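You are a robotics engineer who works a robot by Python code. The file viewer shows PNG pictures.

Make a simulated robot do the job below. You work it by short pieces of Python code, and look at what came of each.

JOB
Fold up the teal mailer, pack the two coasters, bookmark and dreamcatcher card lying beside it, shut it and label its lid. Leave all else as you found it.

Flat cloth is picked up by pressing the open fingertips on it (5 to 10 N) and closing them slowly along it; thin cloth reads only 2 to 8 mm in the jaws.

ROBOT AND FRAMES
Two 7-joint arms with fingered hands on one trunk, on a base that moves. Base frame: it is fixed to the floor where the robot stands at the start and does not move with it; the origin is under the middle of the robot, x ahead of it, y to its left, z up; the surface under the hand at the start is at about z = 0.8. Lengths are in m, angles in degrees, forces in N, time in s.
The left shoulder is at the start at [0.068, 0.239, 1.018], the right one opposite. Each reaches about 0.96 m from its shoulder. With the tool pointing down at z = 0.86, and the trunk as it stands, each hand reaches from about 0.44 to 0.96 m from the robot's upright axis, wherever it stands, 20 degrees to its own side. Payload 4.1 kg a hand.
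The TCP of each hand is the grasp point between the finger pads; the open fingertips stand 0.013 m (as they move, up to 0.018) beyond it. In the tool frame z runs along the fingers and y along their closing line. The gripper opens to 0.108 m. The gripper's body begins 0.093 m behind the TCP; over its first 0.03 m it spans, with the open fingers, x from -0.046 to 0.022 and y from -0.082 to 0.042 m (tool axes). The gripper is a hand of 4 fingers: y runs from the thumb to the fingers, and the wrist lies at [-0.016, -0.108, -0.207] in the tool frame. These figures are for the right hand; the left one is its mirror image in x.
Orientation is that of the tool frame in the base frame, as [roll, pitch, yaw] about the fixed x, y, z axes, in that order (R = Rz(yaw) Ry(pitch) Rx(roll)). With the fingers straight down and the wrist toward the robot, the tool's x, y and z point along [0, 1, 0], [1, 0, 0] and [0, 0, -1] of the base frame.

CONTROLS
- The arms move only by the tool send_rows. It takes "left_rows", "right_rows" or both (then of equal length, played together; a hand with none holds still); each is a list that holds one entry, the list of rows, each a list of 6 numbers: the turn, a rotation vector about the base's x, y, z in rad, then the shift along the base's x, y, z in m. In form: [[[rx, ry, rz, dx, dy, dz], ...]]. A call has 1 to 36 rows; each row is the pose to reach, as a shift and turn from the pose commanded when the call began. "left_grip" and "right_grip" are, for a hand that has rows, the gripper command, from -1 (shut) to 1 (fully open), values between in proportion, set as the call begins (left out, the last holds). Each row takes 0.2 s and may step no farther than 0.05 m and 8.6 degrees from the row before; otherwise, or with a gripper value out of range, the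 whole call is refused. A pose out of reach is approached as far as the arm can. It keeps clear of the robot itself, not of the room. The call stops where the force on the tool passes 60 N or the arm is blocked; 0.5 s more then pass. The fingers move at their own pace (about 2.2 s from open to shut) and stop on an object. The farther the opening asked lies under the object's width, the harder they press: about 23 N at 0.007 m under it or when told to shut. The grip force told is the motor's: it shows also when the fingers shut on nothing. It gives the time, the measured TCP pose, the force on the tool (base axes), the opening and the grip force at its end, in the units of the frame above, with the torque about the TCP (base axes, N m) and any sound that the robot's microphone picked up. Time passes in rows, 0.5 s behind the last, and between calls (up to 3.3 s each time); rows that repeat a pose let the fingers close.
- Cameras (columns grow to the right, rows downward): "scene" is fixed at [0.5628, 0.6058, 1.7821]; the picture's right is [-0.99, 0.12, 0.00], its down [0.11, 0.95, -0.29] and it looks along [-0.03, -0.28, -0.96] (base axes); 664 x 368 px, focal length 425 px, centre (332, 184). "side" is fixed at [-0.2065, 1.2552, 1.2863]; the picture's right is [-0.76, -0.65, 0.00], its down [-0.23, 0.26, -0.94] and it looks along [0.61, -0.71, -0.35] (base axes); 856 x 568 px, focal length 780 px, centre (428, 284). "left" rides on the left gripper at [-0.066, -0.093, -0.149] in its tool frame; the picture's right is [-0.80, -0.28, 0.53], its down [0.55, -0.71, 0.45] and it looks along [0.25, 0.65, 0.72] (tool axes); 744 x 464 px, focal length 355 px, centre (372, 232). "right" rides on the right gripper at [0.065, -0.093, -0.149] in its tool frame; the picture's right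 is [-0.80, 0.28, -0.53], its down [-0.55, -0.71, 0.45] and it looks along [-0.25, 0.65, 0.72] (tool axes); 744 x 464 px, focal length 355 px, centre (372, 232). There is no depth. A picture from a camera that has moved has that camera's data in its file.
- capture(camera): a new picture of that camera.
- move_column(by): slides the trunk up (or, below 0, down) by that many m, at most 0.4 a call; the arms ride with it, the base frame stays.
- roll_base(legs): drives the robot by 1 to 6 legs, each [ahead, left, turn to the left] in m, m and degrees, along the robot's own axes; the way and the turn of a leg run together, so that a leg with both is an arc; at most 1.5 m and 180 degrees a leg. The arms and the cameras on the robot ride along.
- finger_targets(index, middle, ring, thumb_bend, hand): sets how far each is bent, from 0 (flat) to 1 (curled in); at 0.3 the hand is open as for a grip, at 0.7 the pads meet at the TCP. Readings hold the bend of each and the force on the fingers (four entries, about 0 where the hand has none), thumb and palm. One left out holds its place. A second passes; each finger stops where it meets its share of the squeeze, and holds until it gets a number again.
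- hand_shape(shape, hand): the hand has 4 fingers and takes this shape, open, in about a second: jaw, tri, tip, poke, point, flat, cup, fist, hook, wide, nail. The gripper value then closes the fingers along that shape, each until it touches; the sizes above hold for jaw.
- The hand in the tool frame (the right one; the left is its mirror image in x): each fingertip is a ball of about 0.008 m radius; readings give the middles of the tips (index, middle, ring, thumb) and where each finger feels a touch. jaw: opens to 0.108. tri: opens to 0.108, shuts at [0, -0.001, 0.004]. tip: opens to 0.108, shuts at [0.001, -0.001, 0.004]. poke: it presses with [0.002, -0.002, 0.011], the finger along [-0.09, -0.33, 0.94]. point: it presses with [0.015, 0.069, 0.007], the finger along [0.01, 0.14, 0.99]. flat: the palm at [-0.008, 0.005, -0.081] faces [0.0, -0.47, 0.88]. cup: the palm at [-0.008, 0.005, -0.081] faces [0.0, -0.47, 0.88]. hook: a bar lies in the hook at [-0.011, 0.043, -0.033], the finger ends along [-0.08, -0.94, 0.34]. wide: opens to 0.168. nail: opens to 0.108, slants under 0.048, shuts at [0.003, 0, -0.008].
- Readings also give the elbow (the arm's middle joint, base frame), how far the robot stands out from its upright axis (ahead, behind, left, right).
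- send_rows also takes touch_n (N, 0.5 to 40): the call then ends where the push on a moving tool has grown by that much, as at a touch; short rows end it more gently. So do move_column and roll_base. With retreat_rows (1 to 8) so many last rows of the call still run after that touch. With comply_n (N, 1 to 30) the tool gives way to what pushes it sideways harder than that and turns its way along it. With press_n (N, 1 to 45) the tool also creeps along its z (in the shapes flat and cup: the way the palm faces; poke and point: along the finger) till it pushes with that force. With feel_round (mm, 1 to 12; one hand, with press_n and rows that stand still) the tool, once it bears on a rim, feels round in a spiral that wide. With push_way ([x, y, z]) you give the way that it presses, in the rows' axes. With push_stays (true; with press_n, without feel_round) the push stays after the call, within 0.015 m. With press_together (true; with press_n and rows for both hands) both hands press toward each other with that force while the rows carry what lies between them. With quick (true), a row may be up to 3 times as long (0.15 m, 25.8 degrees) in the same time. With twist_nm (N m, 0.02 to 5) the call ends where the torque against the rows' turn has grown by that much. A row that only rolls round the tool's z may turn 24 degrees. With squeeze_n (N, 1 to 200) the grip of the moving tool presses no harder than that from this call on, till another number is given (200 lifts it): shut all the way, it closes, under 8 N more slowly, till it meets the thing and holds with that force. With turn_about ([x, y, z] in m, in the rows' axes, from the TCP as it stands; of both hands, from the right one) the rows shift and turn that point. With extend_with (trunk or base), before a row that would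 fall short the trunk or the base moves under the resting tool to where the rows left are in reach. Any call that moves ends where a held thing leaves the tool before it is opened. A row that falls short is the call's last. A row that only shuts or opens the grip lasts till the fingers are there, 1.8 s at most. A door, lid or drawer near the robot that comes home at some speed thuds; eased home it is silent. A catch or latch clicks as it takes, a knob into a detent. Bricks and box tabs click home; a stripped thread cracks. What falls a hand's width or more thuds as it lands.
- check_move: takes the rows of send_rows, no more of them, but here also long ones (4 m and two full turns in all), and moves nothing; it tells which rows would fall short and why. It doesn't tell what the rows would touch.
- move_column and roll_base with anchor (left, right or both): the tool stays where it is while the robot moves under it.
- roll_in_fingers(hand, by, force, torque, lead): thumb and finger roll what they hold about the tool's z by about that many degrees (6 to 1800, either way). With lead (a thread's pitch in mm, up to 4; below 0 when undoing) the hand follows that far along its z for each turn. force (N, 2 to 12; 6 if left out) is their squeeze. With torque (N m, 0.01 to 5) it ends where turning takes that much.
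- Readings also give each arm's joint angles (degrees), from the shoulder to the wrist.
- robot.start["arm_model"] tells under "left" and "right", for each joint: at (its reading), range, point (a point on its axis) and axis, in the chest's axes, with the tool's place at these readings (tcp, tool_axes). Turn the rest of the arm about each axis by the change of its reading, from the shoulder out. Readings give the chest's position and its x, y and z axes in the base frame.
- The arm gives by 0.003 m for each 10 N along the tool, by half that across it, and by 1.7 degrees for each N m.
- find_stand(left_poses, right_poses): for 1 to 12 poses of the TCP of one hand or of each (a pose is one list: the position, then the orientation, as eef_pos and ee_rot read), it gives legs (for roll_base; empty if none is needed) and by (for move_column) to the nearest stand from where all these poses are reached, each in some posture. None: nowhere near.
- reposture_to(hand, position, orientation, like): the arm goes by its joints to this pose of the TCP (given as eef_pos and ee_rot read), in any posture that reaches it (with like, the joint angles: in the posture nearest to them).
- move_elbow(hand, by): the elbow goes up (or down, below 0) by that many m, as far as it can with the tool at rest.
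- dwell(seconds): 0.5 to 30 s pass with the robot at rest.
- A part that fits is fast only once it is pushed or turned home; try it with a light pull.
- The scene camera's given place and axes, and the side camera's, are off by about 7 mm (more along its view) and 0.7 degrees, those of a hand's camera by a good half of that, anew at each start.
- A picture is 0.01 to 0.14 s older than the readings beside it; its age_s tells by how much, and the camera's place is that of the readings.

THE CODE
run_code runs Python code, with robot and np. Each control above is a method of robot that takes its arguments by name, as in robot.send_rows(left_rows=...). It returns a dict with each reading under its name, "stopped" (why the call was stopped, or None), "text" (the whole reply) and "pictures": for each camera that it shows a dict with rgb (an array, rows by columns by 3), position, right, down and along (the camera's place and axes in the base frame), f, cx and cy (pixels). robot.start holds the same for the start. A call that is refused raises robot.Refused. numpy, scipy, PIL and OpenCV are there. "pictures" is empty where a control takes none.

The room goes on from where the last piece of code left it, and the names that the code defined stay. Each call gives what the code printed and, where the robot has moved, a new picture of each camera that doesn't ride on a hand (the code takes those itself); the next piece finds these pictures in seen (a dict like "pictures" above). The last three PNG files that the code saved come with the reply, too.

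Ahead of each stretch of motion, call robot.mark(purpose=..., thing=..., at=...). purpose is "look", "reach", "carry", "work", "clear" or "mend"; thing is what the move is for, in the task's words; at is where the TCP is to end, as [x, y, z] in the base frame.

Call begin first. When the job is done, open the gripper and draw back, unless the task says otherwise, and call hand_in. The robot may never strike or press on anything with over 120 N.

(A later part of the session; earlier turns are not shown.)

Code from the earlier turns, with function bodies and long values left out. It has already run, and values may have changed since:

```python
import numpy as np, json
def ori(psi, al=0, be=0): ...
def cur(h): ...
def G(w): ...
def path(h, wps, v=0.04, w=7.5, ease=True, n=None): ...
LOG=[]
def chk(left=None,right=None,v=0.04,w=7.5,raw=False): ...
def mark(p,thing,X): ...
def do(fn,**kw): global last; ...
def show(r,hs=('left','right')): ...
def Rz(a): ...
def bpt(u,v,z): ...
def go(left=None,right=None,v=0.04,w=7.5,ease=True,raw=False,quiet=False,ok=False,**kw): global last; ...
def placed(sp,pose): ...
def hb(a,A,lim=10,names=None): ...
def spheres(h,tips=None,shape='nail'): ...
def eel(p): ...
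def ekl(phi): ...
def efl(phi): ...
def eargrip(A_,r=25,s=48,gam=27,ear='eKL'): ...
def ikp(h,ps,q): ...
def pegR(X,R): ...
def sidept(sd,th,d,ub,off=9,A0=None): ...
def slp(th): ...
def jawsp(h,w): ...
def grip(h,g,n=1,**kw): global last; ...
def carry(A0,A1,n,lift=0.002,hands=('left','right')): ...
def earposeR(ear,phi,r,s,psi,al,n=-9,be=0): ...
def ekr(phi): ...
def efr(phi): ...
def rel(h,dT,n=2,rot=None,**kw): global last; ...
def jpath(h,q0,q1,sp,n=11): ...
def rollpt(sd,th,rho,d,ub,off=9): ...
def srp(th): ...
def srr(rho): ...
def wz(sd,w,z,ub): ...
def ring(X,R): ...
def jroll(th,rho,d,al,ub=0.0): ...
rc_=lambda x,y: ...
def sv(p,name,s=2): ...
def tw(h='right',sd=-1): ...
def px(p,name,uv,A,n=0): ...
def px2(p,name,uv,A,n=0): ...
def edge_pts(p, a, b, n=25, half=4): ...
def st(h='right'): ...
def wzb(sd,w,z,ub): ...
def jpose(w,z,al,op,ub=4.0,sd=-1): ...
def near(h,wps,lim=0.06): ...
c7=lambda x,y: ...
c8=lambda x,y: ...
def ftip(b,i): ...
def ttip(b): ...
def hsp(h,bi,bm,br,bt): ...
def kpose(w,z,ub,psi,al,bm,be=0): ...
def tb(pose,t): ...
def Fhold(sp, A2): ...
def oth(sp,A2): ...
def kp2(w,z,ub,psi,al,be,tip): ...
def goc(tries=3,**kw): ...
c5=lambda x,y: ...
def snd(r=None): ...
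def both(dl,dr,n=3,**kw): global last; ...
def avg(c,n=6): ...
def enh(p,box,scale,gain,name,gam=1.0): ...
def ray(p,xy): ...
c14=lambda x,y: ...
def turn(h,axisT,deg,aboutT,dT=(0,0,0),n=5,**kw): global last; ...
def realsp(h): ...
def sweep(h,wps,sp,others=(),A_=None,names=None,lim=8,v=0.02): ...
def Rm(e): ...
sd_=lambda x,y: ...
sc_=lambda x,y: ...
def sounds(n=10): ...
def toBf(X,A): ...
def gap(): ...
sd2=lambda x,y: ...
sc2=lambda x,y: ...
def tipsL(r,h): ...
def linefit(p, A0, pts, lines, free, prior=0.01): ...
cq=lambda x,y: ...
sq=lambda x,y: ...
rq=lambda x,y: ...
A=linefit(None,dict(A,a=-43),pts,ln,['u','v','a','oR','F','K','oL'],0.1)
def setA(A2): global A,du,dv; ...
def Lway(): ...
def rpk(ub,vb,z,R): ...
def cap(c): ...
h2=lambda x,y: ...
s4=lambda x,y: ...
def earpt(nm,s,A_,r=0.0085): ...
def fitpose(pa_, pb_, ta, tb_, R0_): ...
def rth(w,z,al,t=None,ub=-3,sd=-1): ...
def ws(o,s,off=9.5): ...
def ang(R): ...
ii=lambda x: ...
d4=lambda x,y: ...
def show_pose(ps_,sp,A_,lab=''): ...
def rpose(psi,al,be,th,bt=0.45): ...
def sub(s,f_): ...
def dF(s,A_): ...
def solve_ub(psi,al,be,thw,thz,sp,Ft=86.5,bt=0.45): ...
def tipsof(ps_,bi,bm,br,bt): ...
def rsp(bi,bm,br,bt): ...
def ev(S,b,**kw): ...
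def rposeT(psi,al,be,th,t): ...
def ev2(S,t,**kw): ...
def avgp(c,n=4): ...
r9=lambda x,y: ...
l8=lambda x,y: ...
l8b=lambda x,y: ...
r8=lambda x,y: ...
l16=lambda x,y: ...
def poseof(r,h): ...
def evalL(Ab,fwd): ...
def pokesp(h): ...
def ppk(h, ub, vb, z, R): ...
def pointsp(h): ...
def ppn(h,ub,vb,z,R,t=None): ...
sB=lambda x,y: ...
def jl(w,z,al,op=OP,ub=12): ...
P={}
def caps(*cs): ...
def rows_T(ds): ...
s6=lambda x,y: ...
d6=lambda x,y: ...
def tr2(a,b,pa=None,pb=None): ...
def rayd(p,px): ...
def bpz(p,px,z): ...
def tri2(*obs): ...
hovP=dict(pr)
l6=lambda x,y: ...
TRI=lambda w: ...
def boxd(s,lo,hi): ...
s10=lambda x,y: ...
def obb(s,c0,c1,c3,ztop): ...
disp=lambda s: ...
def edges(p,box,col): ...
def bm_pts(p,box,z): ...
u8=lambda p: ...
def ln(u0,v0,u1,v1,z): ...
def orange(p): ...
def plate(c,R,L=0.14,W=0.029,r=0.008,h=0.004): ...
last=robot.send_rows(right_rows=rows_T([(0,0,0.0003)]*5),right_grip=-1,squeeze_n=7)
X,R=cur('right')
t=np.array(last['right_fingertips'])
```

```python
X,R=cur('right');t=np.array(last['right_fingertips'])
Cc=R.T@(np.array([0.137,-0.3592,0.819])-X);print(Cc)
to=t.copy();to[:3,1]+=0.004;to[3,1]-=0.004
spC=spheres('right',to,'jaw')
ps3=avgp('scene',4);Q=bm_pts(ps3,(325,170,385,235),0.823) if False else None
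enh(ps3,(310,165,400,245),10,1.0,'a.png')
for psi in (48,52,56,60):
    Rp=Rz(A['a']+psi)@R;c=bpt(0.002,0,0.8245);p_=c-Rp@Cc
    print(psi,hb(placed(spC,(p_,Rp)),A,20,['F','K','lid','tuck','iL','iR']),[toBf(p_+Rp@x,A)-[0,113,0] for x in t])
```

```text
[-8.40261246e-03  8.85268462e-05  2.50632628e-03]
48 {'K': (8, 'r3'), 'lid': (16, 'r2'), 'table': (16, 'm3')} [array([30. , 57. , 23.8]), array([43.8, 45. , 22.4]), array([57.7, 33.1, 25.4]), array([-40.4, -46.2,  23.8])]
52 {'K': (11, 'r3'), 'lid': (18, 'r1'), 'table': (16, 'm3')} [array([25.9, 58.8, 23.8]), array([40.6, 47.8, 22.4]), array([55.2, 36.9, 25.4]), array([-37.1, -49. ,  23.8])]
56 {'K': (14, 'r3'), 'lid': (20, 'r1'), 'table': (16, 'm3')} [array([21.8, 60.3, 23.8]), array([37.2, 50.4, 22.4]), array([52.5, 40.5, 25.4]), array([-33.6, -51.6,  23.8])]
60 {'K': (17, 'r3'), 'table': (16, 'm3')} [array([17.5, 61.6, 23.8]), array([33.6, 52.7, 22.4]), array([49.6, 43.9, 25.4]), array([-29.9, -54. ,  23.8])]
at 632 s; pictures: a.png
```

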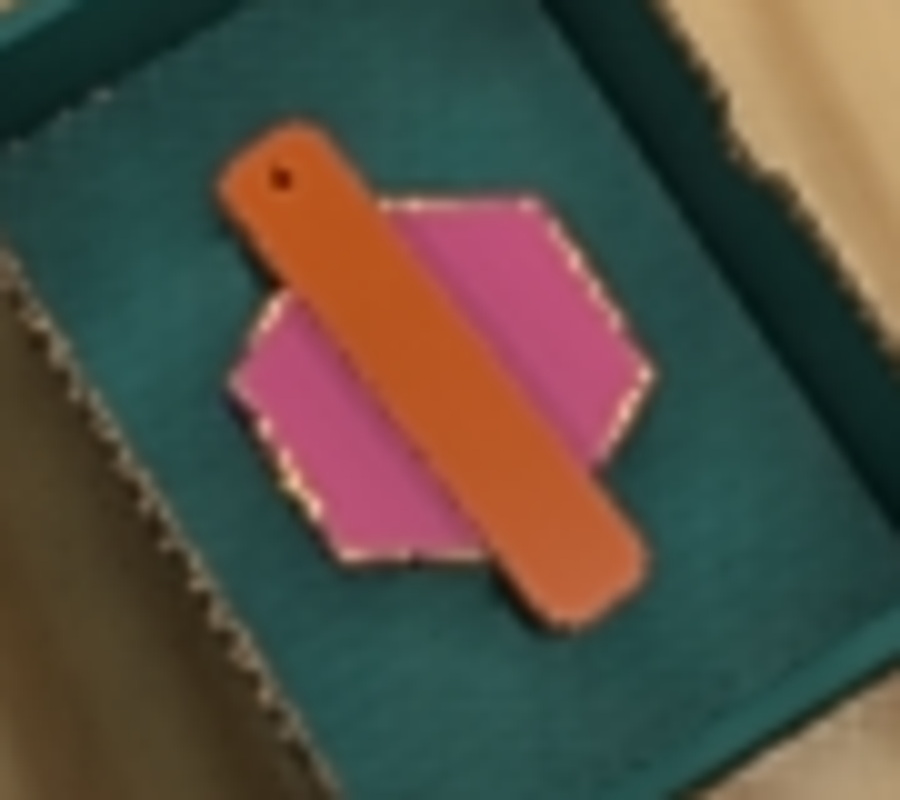

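```python
Rp=Rz(A['a']+52)@R;pp_=bpt(0.002,0,0.8245)-Rp@Cc+[0,0,0.008]
wr=[(X+[0,0,0.03],R),(X+[-0.04,0.004,0.07],Rz(6)@R),(np.array([-0.01,-0.29,0.912]),Rz(30)@R),(np.array([-0.028,-0.16,0.915]),Rz(52)@R),(pp_+[-0.003,-0.006,0.058],Rp),(pp_+[0,0,0.03],Rp),(pp_,Rp)]
sweep('right',wr,spC,[realsp('left')],lim=22,v=0.04)
print([disp(placed(spC,p_))[0] for p_ in path('right',wr)])
chk(right=wr)
```

```text
[136, -351, 859] [393] {}
[106, -348, 888] [399] {}
[80, -343, 897] [404] {}
[54, -335, 903] [408] {}
[29, -325, 907] [410] {}
[8, -311, 910] [397] {}
[-7, -296, 912] [375] {}
[-14, -279, 913] [353] {}
[-19, -255, 914] [325] {}
[-24, -227, 914] [293] {}
[-27, -195, 915] [259] {}
[-28, -163, 915] [224] {}
[-27, -123, 911] [184] {}
[-23, -83, 900] [148] {}
[-19, -69, 874] [142] {'K': (17, 'r3'), 'lid': (17, 'r2')}
[-18, -68, 836] [153] {'K': (12, 'r3'), 'lid': (17, 'r2')}
[56, 53, 51, 70, 101, 124, 145, 175, 207, 241, 269, 265, 247, 240]
rows [14]
every row is in reach
right fingertips at the last pose, as now bent (base frame): [[0.472, 0.442, 0.833], [0.49, 0.438, 0.831], [0.507, 0.433, 0.834], [0.459, 0.319, 0.832]]
at 632 s; pictures: scene, side
```

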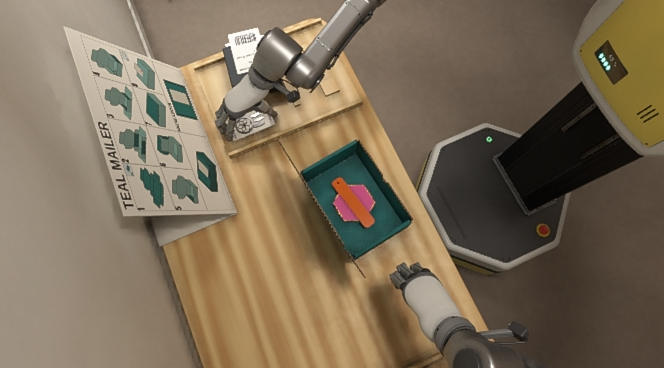

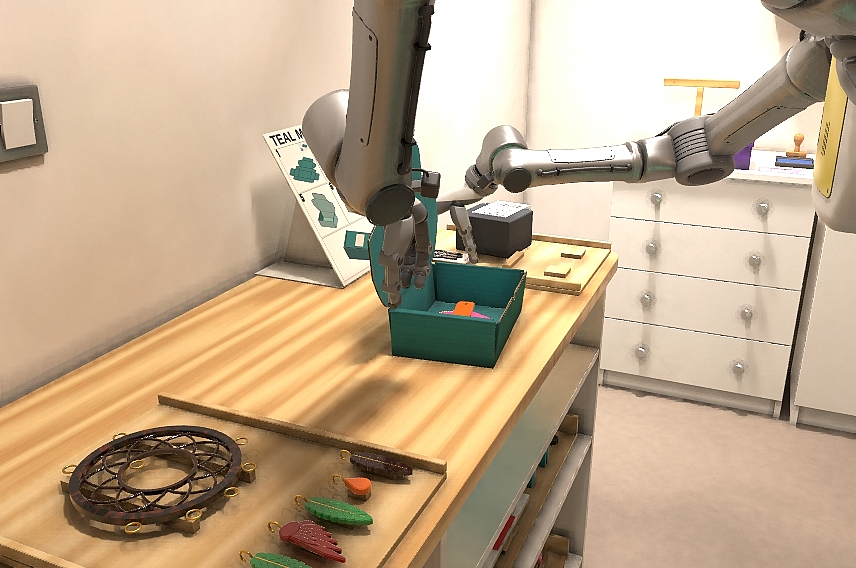

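```python
mark('carry','dreamcatcher card',pp_-[0,0,0.008])
go(right=wr,v=0.033)
rel('right',(0,0,-0.013),n=4,touch_n=1.5)
caps('right','left');sv(P['right'],'a.png');sv(P['left'],'b.png')
```

```text
t 633.4 stopped: stopped in row 3 (right hand): the held thing left the tool; the commanded pose is now the measured one
  left T [-26.3 164.9 953.6] rot [176.9, 0.2, 22.7] F [0.4 0.1 0.1] w 0.0443 ff [0.1, 0.0, 0.0, 0.0, 0.0, 0.0] q [106.3, 57.2, -144.6, 108.9, 27.3, 21.3, 49.2]
  right T [ 133.9 -352.   853.6] rot [179.4, -4.5, 107.8] F [-0.4 -0.1  0.3] w 0.0902 ff [0.0, 0.0, 0.0, 0.0, 0.0, 0.0] q [33.1, 46.7, -35.8, 88.5, 38.3, -57.7, 37.6]
Traceback (most recent call last):
  File "code354", line 2, in <module>
    go(right=wr,v=0.033)
    ~~^^^^^^^^^^^^^^^^^^
  File "code28", line 8, in go
    if last['stopped'] and not ok and 'as much as was asked' not in last['stopped']: raise Stop(last['stopped'])
                                                                                     ^^^^^^^^^^^^^^^^^^^^^^^^^^^
Stop: stopped in row 3 (right hand): the held thing left the tool; the commanded pose is now the measured one
at 634 s; pictures: scene, side
```

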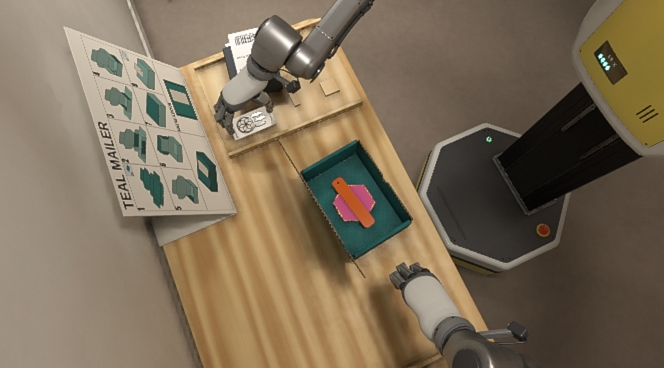

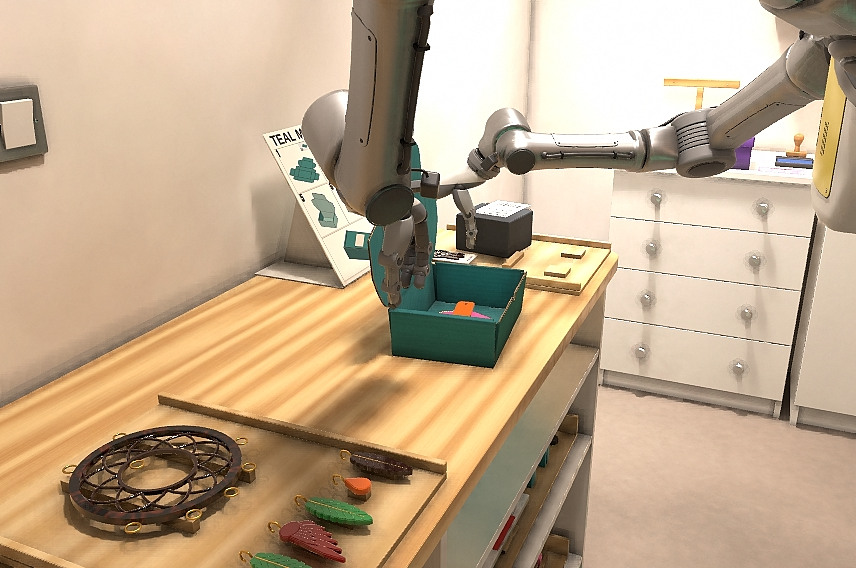

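```python
print(last['text'])
pr=avgp('right',2);ps3=avgp('scene',4);pd_=avgp('side',4)
enh(pr,(0,0,744,464),2,1.0,'a.png');enh(pd_,(410,210,510,280),11,0.9,'b.png');enh(ps3,(200,70,310,165),10,1.0,'c.png')
```

```text
time: 633.4
left_eef_pos: [0.3912, 0.6018, 0.9536]
left_ee_rot: [176.9, 0.2, 22.7]
left_contact_force: [0.4, 0.2, 0.1]
left_wrist_torque: [-0.01, -0.01, 0.0]
left_gripper_width: 0.0443
left_gripper_force: 0.0
left_shape: jaw
left_bend: [0.54, 0.54, 0.54, 0.53]
left_finger forces: [0.1, 0.0, 0.0, 0.0, 0.0, 0.0]
left_fingertips: [[-0.0084, 0.0306, 0.0045], [0.0095, 0.0294, 0.0039], [0.0266, 0.0298, 0.0003], [0.0021, -0.0298, 0.003]]
left_joint angles: [106.3, 57.2, -144.6, 108.9, 27.3, 21.3, 49.2]
left_elbow: [0.1402, 0.81, 1.4075]
right_eef_pos: [0.6944, 0.1536, 0.8536]
right_ee_rot: [179.4, -4.5, 107.8]
right_contact_force: [-0.4, -0.2, 0.3]
right_wrist_torque: [0.0, -0.02, -0.03]
right_gripper_width: 0.0902
right_gripper_force: 0.1
right_shape: wide
right_bend: [0.36, 0.38, 0.37, 0.36]
right_finger forces: [0.0, 0.0, 0.0, 0.0, 0.0, 0.0]
right_fingertips: [[0.0086, 0.053, 0.0037], [-0.0092, 0.051, 0.0037], [-0.028, 0.0527, -0.0002], [-0.0053, -0.0522, 0.0027]]
right_joint angles: [33.1, 46.7, -35.8, 88.5, 38.3, -57.7, 37.6]
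right_elbow: [0.3088, -0.1044, 1.0483]
right joints allow a turn about the tool's z of: [130.0, -90.0]
trunk travel left (down, up): [-0.761, 0.179]
robot x, y, heading: [-0.1064, 0.279, 16.9]
stands out: [0.812, 0.289, 0.515, 0.568]
chest position: [-0.1008, 0.2792, 1.2538]
chest axes: [[0.957, 0.2901, -0.0057], [-0.2901, 0.957, 0.0001], [0.0054, 0.0016, 1.0]]
stopped in row 3 (right hand): the held thing left the tool; the commanded pose is now the measured one
at 636 s; pictures: a.png, b.png, c.png
```

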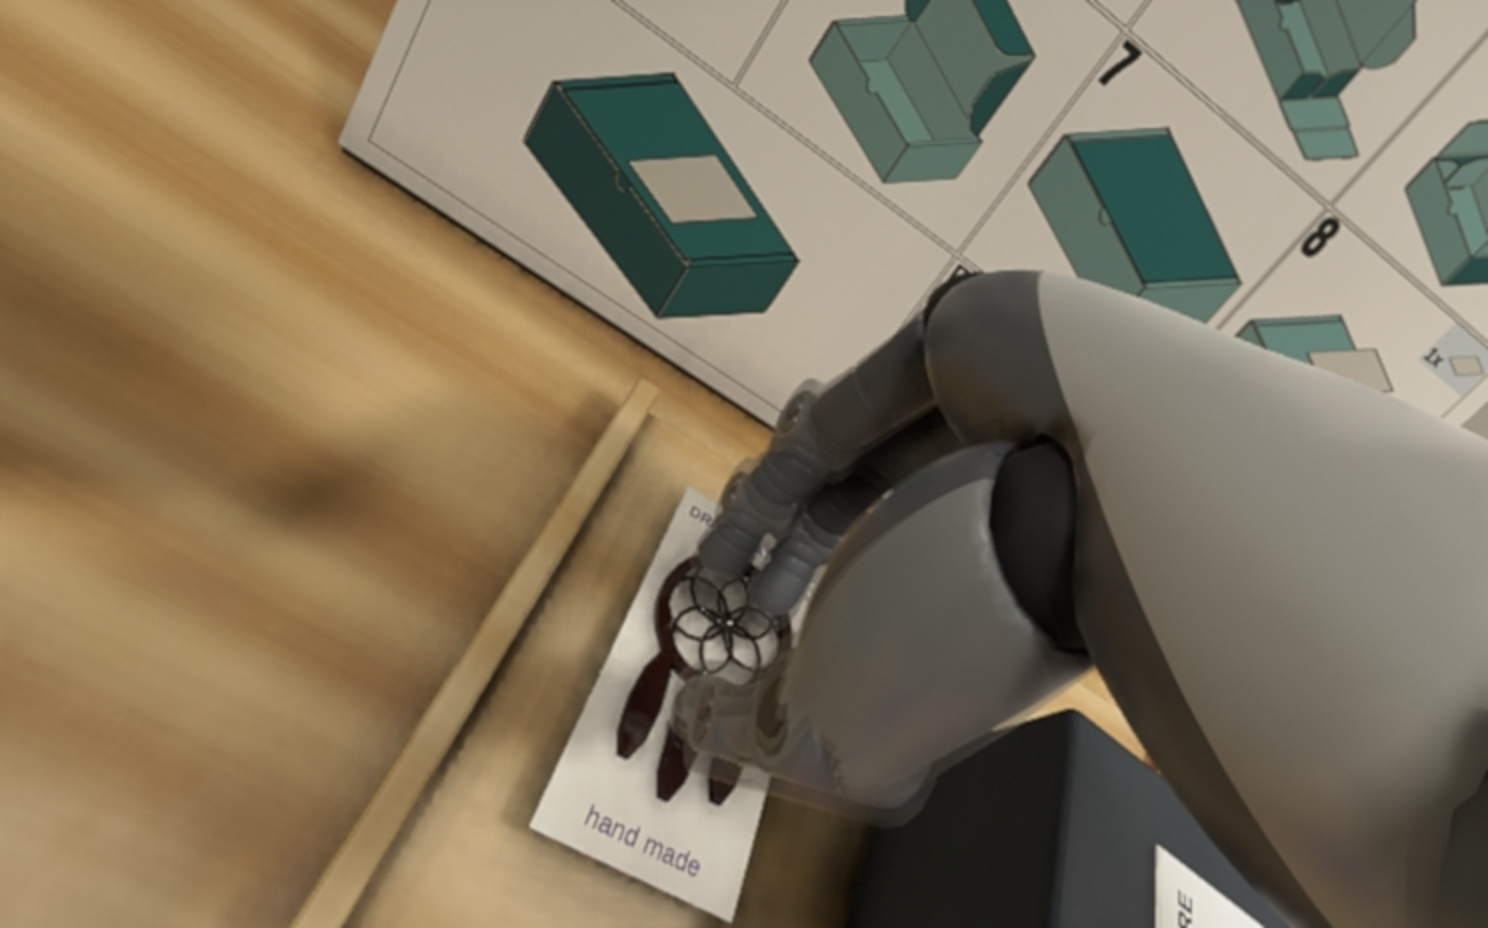

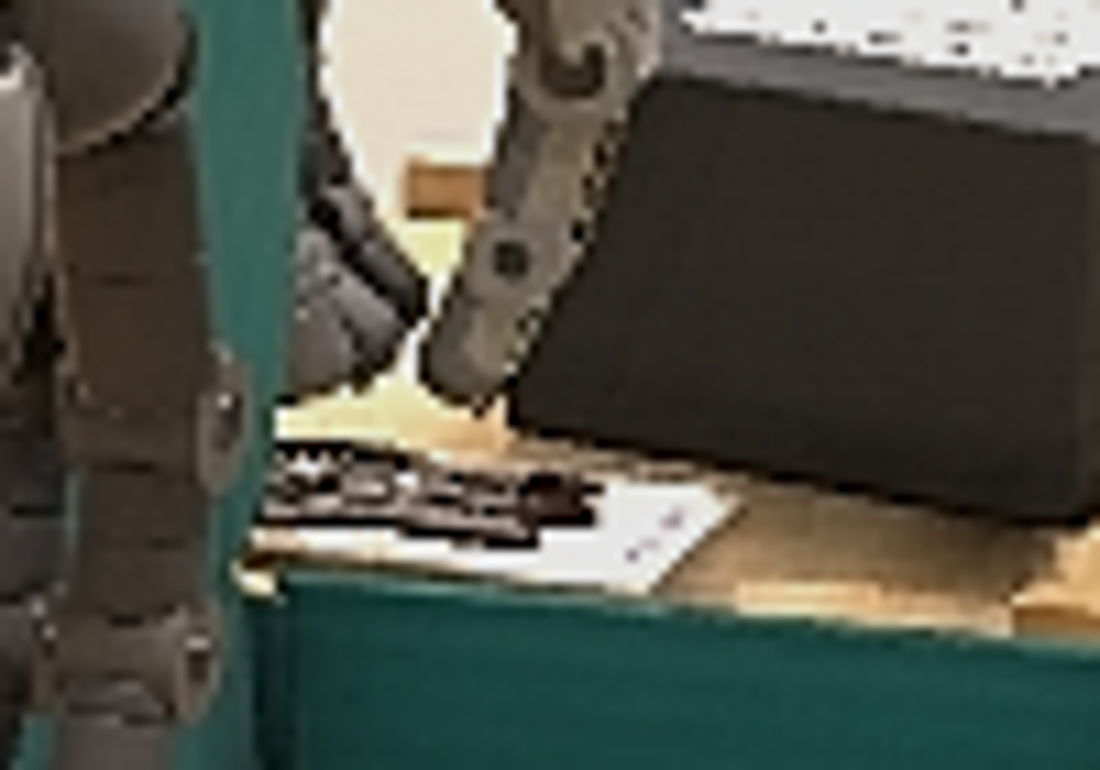

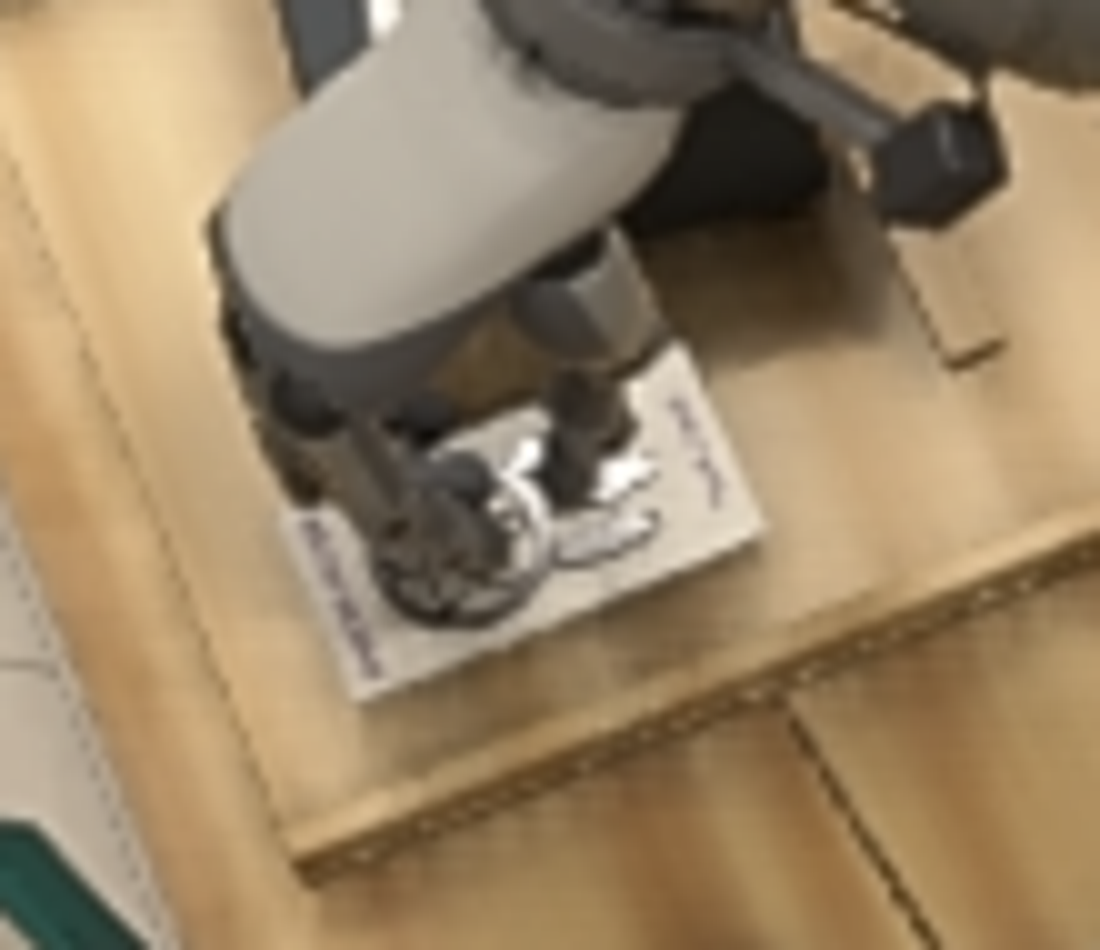

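```python
pr=avgp('right',2);s10b=lambda x,y:(x/10+200,y/10+70)
for a,b in [((360,703),(686,487)),((766,524),(529,826)),((680,342),(733,922))]:
    print(tri2((ps3,s10b(*a)),(pr,h2(*b))),(bpz(pr,h2(*b),0.8205)*1000).round(1))
enh(pr,(290,170,360,230),14,1.3,'a.png')
print('rail top inner (hand now)',[(bpz(pr,h2(*b),z)*1000).round(1) for b in [(657,390),(325,925)] for z in (0.820,0.824)])
print('rail from pink view',[(bpz(hovP,h2(*b),z)*1000).round(1) for b in [(372,560),(790,388)] for z in (0.820,0.824)])
for be in (0,5,10):
    print(be);chk(right=[(np.array([0.134,-0.359,0.87]),ori(90,0,be)),(np.array([0.134,-0.359,0.822]),ori(90,0,be))],w=8)
print(ori(90,0,10))
```

```text
(array([ 184.2, -330. ,  819.9]), [[0.2, 0.2], [0.8, 0.0]]) [ 183.4 -329.4  820.5]
(array([  75.6, -331.1,  825.2]), [[0.5, 0.2], [2.6, -1.3]]) [  75.5 -331.1  820.5]
(array([  76.9, -389.3,  818.2]), [[0.2, 0.3], [1.6, 0.3]]) [  76.3 -387.3  820.5]
rail top inner (hand now) [array([ 213.7, -305.1,  820. ]), array([ 210. , -304.9,  824. ]), array([  45.1, -303.2,  820. ]), array([  45. , -303.1,  824. ])]
rail from pink view [array([-143.3, -304.7,  820. ]), array([-144.3, -305.6,  824. ]), array([  45.9, -305.6,  820. ]), array([  41.5, -306.6,  824. ])]
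0
rows [14]
right hand would fall short: row 14 (row 14: the arm is stretched; short by 0.014 m and 0.0 degrees; the last pose is in reach with the trunk moved by -0.05 m; with extend_with the robot looks for a place from which the rows are in reach)
right fingertips at the last pose, as now bent (base frame): [[0.684, 0.152, 0.818], [0.703, 0.154, 0.818], [0.718, 0.162, 0.823], [0.699, 0.132, 0.82]]
5
rows [14]
right hand would fall short: row 12, 13, 14 (row 12: the arm is stretched; short by 0.002 m and 5.0 degrees; the last pose is in reach with the trunk moved by -0.1 m; with extend_with the robot looks for a place from which the rows are in reach)
right fingertips at the last pose, as now bent (base frame): [[0.684, 0.152, 0.818], [0.703, 0.154, 0.817], [0.718, 0.162, 0.82], [0.699, 0.132, 0.82]]
10
rows [14]
right hand would fall short: row 11, 12, 13, 14 (row 11: the arm is stretched; short by 0.001 m and 7.0 degrees; the last pose is in reach with the trunk moved by -0.2 m; with extend_with the robot looks for a place from which the rows are in reach)
right fingertips at the last pose, as now bent (base frame): [[0.683, 0.152, 0.819], [0.702, 0.154, 0.816], [0.718, 0.162, 0.818], [0.699, 0.132, 0.82]]
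[[-9.84807753e-01  2.22044605e-16 -1.73648178e-01]
 [ 2.18671248e-16  1.00000000e+00  3.85576410e-17]
 [ 1.73648178e-01  0.00000000e+00 -9.84807753e-01]]
at 636 s; pictures: scene, side, a.png
```

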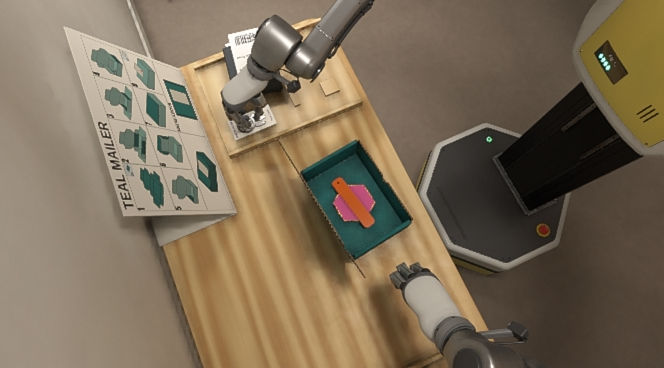

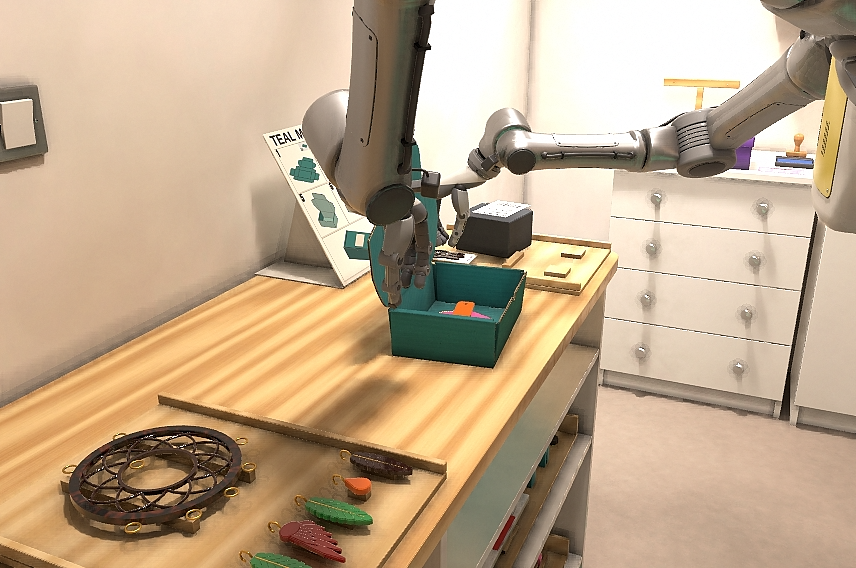

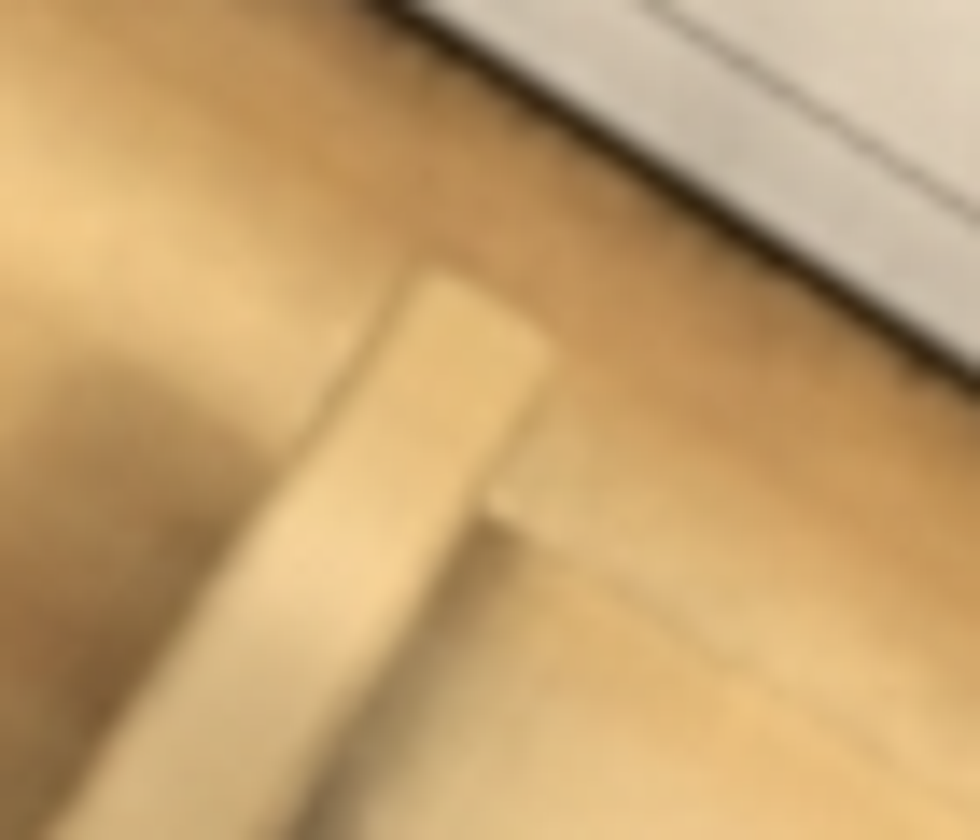

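```python
import linecache,re
ks=sorted([k for k in linecache.cache if k.startswith('code')],key=lambda k:int(k[4:]))
print(len(ks),ks[:3],ks[-3:])
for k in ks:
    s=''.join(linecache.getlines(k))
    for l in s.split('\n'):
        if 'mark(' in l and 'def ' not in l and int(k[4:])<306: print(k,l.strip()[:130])
```

```text
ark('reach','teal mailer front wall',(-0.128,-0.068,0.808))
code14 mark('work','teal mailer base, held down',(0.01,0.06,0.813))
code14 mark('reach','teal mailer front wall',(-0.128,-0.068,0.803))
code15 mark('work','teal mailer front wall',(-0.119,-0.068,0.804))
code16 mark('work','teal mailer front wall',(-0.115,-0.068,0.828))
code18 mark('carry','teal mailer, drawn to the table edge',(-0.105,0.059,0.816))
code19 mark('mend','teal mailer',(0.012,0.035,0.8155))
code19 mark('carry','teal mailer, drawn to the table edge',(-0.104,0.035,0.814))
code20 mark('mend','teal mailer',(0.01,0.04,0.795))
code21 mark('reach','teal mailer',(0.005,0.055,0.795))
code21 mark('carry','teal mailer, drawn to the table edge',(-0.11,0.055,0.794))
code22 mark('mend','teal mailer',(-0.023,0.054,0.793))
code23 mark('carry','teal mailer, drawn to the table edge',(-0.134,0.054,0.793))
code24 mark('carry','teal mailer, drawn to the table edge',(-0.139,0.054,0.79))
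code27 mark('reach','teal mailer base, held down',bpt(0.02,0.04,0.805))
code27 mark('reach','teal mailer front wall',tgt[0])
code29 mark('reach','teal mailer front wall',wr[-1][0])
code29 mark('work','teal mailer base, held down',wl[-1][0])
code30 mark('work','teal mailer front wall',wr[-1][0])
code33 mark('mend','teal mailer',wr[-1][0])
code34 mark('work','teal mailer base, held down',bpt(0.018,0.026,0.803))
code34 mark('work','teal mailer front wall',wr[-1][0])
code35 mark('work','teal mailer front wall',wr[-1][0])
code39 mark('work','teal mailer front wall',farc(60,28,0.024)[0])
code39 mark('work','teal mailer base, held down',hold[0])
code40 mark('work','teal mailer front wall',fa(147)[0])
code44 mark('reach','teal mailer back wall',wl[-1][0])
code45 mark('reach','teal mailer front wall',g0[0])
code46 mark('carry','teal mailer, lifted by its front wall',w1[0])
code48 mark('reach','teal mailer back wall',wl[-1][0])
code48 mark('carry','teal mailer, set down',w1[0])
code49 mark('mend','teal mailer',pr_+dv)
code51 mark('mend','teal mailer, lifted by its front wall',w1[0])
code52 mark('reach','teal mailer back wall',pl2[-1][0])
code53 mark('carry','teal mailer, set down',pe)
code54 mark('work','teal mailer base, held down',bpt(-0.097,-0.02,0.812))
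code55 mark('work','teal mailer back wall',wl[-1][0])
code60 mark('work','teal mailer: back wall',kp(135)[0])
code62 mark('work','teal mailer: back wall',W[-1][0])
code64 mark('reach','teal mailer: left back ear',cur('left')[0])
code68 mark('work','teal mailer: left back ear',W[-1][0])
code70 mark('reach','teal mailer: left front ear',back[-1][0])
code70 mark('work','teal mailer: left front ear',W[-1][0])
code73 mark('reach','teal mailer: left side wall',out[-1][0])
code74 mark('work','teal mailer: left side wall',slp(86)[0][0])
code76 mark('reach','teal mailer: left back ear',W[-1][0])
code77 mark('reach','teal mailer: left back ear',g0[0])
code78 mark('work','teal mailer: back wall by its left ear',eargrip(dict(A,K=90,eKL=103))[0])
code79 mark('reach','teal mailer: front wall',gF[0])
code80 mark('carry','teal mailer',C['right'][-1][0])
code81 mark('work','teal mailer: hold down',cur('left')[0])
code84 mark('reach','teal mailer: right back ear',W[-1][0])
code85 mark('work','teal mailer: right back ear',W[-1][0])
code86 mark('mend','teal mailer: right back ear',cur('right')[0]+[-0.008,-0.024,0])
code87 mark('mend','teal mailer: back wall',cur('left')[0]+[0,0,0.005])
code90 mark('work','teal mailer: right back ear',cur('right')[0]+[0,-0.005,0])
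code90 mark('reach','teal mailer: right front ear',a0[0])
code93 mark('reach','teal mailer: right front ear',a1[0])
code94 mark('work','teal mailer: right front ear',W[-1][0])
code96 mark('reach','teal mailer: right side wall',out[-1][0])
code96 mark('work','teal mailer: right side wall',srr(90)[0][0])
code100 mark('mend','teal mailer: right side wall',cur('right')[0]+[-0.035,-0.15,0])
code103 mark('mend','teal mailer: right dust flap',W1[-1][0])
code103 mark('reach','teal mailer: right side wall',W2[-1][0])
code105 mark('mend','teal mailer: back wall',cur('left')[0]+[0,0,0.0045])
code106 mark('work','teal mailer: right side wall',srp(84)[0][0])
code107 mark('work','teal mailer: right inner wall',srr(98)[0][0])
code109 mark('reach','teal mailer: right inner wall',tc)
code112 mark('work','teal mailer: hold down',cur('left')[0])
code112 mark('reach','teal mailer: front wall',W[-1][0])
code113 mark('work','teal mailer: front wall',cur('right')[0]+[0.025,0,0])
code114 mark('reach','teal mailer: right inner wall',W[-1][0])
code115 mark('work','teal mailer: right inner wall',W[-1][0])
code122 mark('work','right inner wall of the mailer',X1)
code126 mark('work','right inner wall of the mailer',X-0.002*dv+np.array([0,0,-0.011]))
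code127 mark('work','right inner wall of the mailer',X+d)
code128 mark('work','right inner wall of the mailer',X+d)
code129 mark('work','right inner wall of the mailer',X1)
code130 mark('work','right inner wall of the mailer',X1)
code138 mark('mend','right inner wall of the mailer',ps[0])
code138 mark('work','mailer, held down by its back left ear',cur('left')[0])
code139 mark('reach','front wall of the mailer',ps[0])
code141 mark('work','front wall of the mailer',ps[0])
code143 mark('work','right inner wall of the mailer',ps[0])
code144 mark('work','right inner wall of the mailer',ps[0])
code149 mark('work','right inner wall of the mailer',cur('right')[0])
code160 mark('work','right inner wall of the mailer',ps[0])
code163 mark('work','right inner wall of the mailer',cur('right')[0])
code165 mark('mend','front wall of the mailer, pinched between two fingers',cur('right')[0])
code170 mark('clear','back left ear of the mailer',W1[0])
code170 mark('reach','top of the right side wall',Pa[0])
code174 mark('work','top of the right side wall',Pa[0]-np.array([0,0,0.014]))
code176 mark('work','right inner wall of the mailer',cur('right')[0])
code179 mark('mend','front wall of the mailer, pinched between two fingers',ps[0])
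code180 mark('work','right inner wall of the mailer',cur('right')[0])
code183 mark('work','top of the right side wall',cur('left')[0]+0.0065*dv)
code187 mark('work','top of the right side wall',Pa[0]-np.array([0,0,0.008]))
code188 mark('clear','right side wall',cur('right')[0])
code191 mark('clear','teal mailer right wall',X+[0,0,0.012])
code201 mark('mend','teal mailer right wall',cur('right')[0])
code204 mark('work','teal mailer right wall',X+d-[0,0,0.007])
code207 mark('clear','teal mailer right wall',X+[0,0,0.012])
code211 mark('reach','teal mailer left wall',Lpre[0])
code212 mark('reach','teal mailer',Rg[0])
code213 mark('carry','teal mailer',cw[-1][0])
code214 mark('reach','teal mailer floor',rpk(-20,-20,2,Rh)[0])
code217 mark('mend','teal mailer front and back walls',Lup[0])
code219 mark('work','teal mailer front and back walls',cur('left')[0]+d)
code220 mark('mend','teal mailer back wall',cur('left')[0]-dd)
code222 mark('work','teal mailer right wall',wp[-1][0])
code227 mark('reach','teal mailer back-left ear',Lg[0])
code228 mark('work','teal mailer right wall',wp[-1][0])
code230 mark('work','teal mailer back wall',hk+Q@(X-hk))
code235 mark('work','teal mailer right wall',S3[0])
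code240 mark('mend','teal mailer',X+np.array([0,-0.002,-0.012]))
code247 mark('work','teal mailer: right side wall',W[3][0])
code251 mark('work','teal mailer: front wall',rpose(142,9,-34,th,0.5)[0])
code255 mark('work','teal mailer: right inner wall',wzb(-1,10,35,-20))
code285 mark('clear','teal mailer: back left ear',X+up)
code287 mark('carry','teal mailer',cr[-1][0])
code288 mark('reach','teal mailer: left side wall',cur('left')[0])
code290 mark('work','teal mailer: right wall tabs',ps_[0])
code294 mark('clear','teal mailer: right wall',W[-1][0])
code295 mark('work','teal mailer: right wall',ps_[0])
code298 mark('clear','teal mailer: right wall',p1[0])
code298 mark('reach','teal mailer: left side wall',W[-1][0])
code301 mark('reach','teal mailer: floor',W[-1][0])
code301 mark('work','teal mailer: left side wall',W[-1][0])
at 636 s; pictures: none, as the robot has not moved
```

```python
for be,uu in ((-2,0.122),(-3,0.124),(-4,0.126)):
    print(be,uu);chk(right=[(np.array([uu-0.01,-0.359,0.862]),ori(50,0,be)),(np.array([uu,-0.359,0.855]),ori(90.8,0,be)),(np.array([uu,-0.359,0.822]),ori(90.8,0,be))],w=8)
# tip heights of the tri/jaw shape by opening, from the log
o=[]
for r in LOG:
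    if r['right_shape'] in('jaw','tri') and max(r['right_finger forces'])<0.5: 
        t=np.array(r['right_fingertips']);o.append((round(r['right_gripper_width']*1000),t[0,1:]*1000,t[1,1:]*1000,t[3]*1000))
for w in sorted(set(x[0] for x in o)):
    if 45<w<85:
        xs=[x for x in o if x[0]==w];print(w,len(xs),np.mean([x[1] for x in xs],0).round(1),np.mean([x[2] for x in xs],0).round(1),np.mean([x[3] for x in xs],0).round(1))
```

```text
-2 0.122
rows [14]
every row is in reach
right fingertips at the last pose, as now bent (base frame): [[0.673, 0.148, 0.817], [0.692, 0.151, 0.818], [0.707, 0.159, 0.824], [0.688, 0.129, 0.82]]
-3 0.124
rows [14]
every row is in reach
right fingertips at the last pose, as now bent (base frame): [[0.675, 0.149, 0.817], [0.694, 0.152, 0.818], [0.709, 0.16, 0.824], [0.69, 0.13, 0.82]]
-4 0.126
rows [14]
every row is in reach
right fingertips at the last pose, as now bent (base frame): [[0.677, 0.15, 0.817], [0.696, 0.152, 0.818], [0.711, 0.16, 0.825], [0.692, 0.13, 0.82]]
48 2 [31.7  4.2] [31.2  3.7] [ -3.  -31.7   3. ]
at 636 s; pictures: scene, side
```

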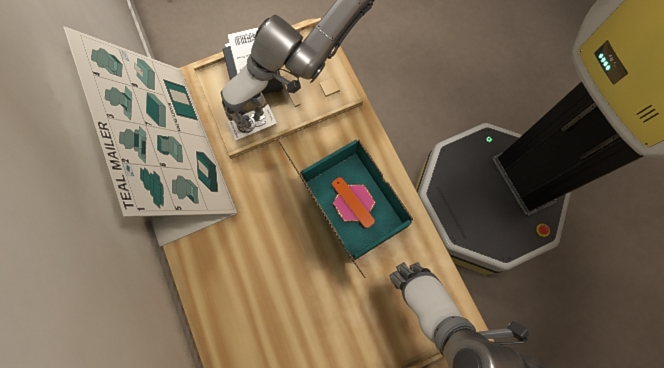

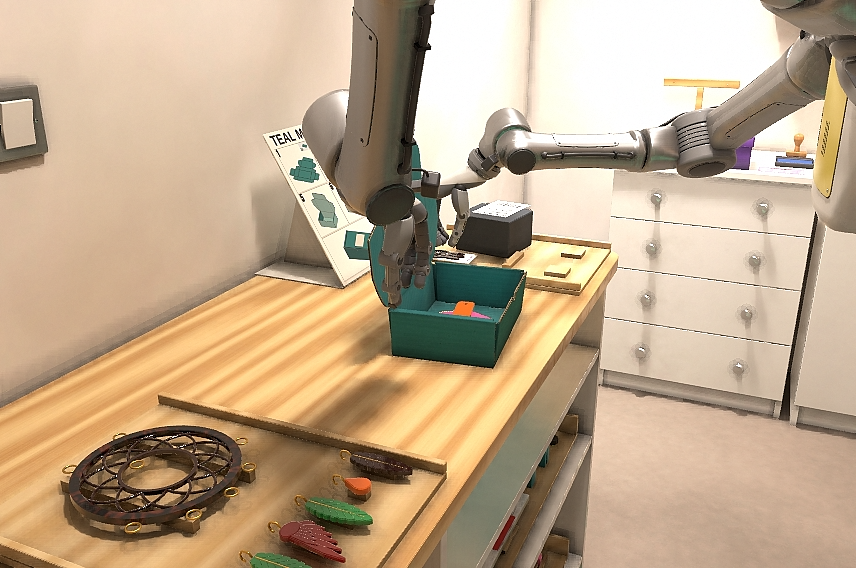

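```python
Rc=ori(90.8,1.2,-1.5);pc=np.array([0.1235,-0.3586,0.830])
wr=[(np.array([0.126,-0.355,0.86]),ori(45,1,0)),(pc+[0,0,0.02],Rc),(pc,Rc)]
spW=spheres('right',TRI(0.063),'jaw')
sweep('right',wr,spW,[],lim=25,v=0.04)
print([disp(placed(spW,p_)) for p_ in path('right',wr)][-4:])
chk(right=wr+[(pc-[0,0,0.009],Rc)])
mark('mend','dreamcatcher card',pc-[0,0,0.008])
do('hand_shape',shape='tri',hand='right')
goc(right=wr,v=0.02,right_grip=G(0.063))
X,R=cur('right');t=np.array(last['right_fingertips']);print(t,((X+t@R.T)*1000).round(1))
pr=avgp('right',2);enh(pr,(150,100,600,464),3,1.0,'a.png')
```

```text
[133, -352, 855] [] {}
[132, -353, 856] [] {}
[131, -353, 857] [] {}
[130, -353, 858] [] {}
[129, -354, 859] [] {}
[128, -354, 859] [] {}
[127, -354, 860] [] {}
[127, -355, 860] [] {}
[126, -355, 860] [] {}
[126, -355, 860] [] {}
[125, -356, 860] [] {}
[125, -356, 860] [] {}
[125, -357, 859] [] {}
[124, -357, 858] [] {}
[124, -358, 857] [] {}
[124, -358, 856] [] {}
[124, -358, 854] [] {}
[124, -359, 851] [] {}
[124, -359, 830] [] {'table': (19, 'i3')}
[(15, 't2'), (15, 't2'), (14, 't2'), (11, 't1')]
rows [15]
every row is in reach
right fingertips at the last pose, as now bent (base frame): [[0.674, 0.149, 0.817], [0.693, 0.152, 0.817], [0.708, 0.16, 0.823], [0.689, 0.13, 0.818]]
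t 637.2 stopped: None
  left T [-29.6 165.4 956.1] rot [176.9, 0.1, 22.7] F [ 0.2  0.3 -0.4] w 0.0443 ff [0.0, 0.0, 0.0, 0.0, 0.0, 0.0] q [106.4, 57.3, -144.6, 109.0, 27.3, 21.2, 49.2]
  right T [ 133.5 -351.1  853.8] rot [179.2, -4.4, 107.7] F [-0.3 -0.3 -0.1] w 0.1038 ff [0.0, 0.0, 0.0, 0.0, 0.1, 0.0] q [33.0, 46.7, -35.7, 88.7, 38.2, -57.6, 37.7]
t 641.4 stopped: None
  left T [-29.8 165.2 956.2] rot [176.9, 0.1, 22.7] F [-0.5  0.5  0. ] w 0.0443 ff [0.0, 0.0, 0.1, 0.0, 0.0, 0.0] q [106.4, 57.4, -144.6, 109.1, 27.2, 21.1, 49.2]
  right T [ 120.9 -359.7  830.3] rot [179.0, 1.4, -162.8] F [ 0.1 -0.1  0.4] w 0.0626 ff [0.0, 0.1, 0.1, 0.0, 0.0, 0.0] q [55.4, 39.4, -38.5, 40.5, 98.4, -82.7, -91.7]
[[ 0.0089  0.0392  0.0041]
 [-0.0087  0.0385  0.0038]
 [-0.0276 -0.0078 -0.0605]
 [-0.004  -0.0385  0.0034]] [[ 111.8 -320.5  826.7]
 [ 129.4 -321.1  827.4]
 [ 147.1 -368.4  891.3]
 [ 125.2 -398.1  826.3]]
at 641 s; pictures: scene, side, a.png
```

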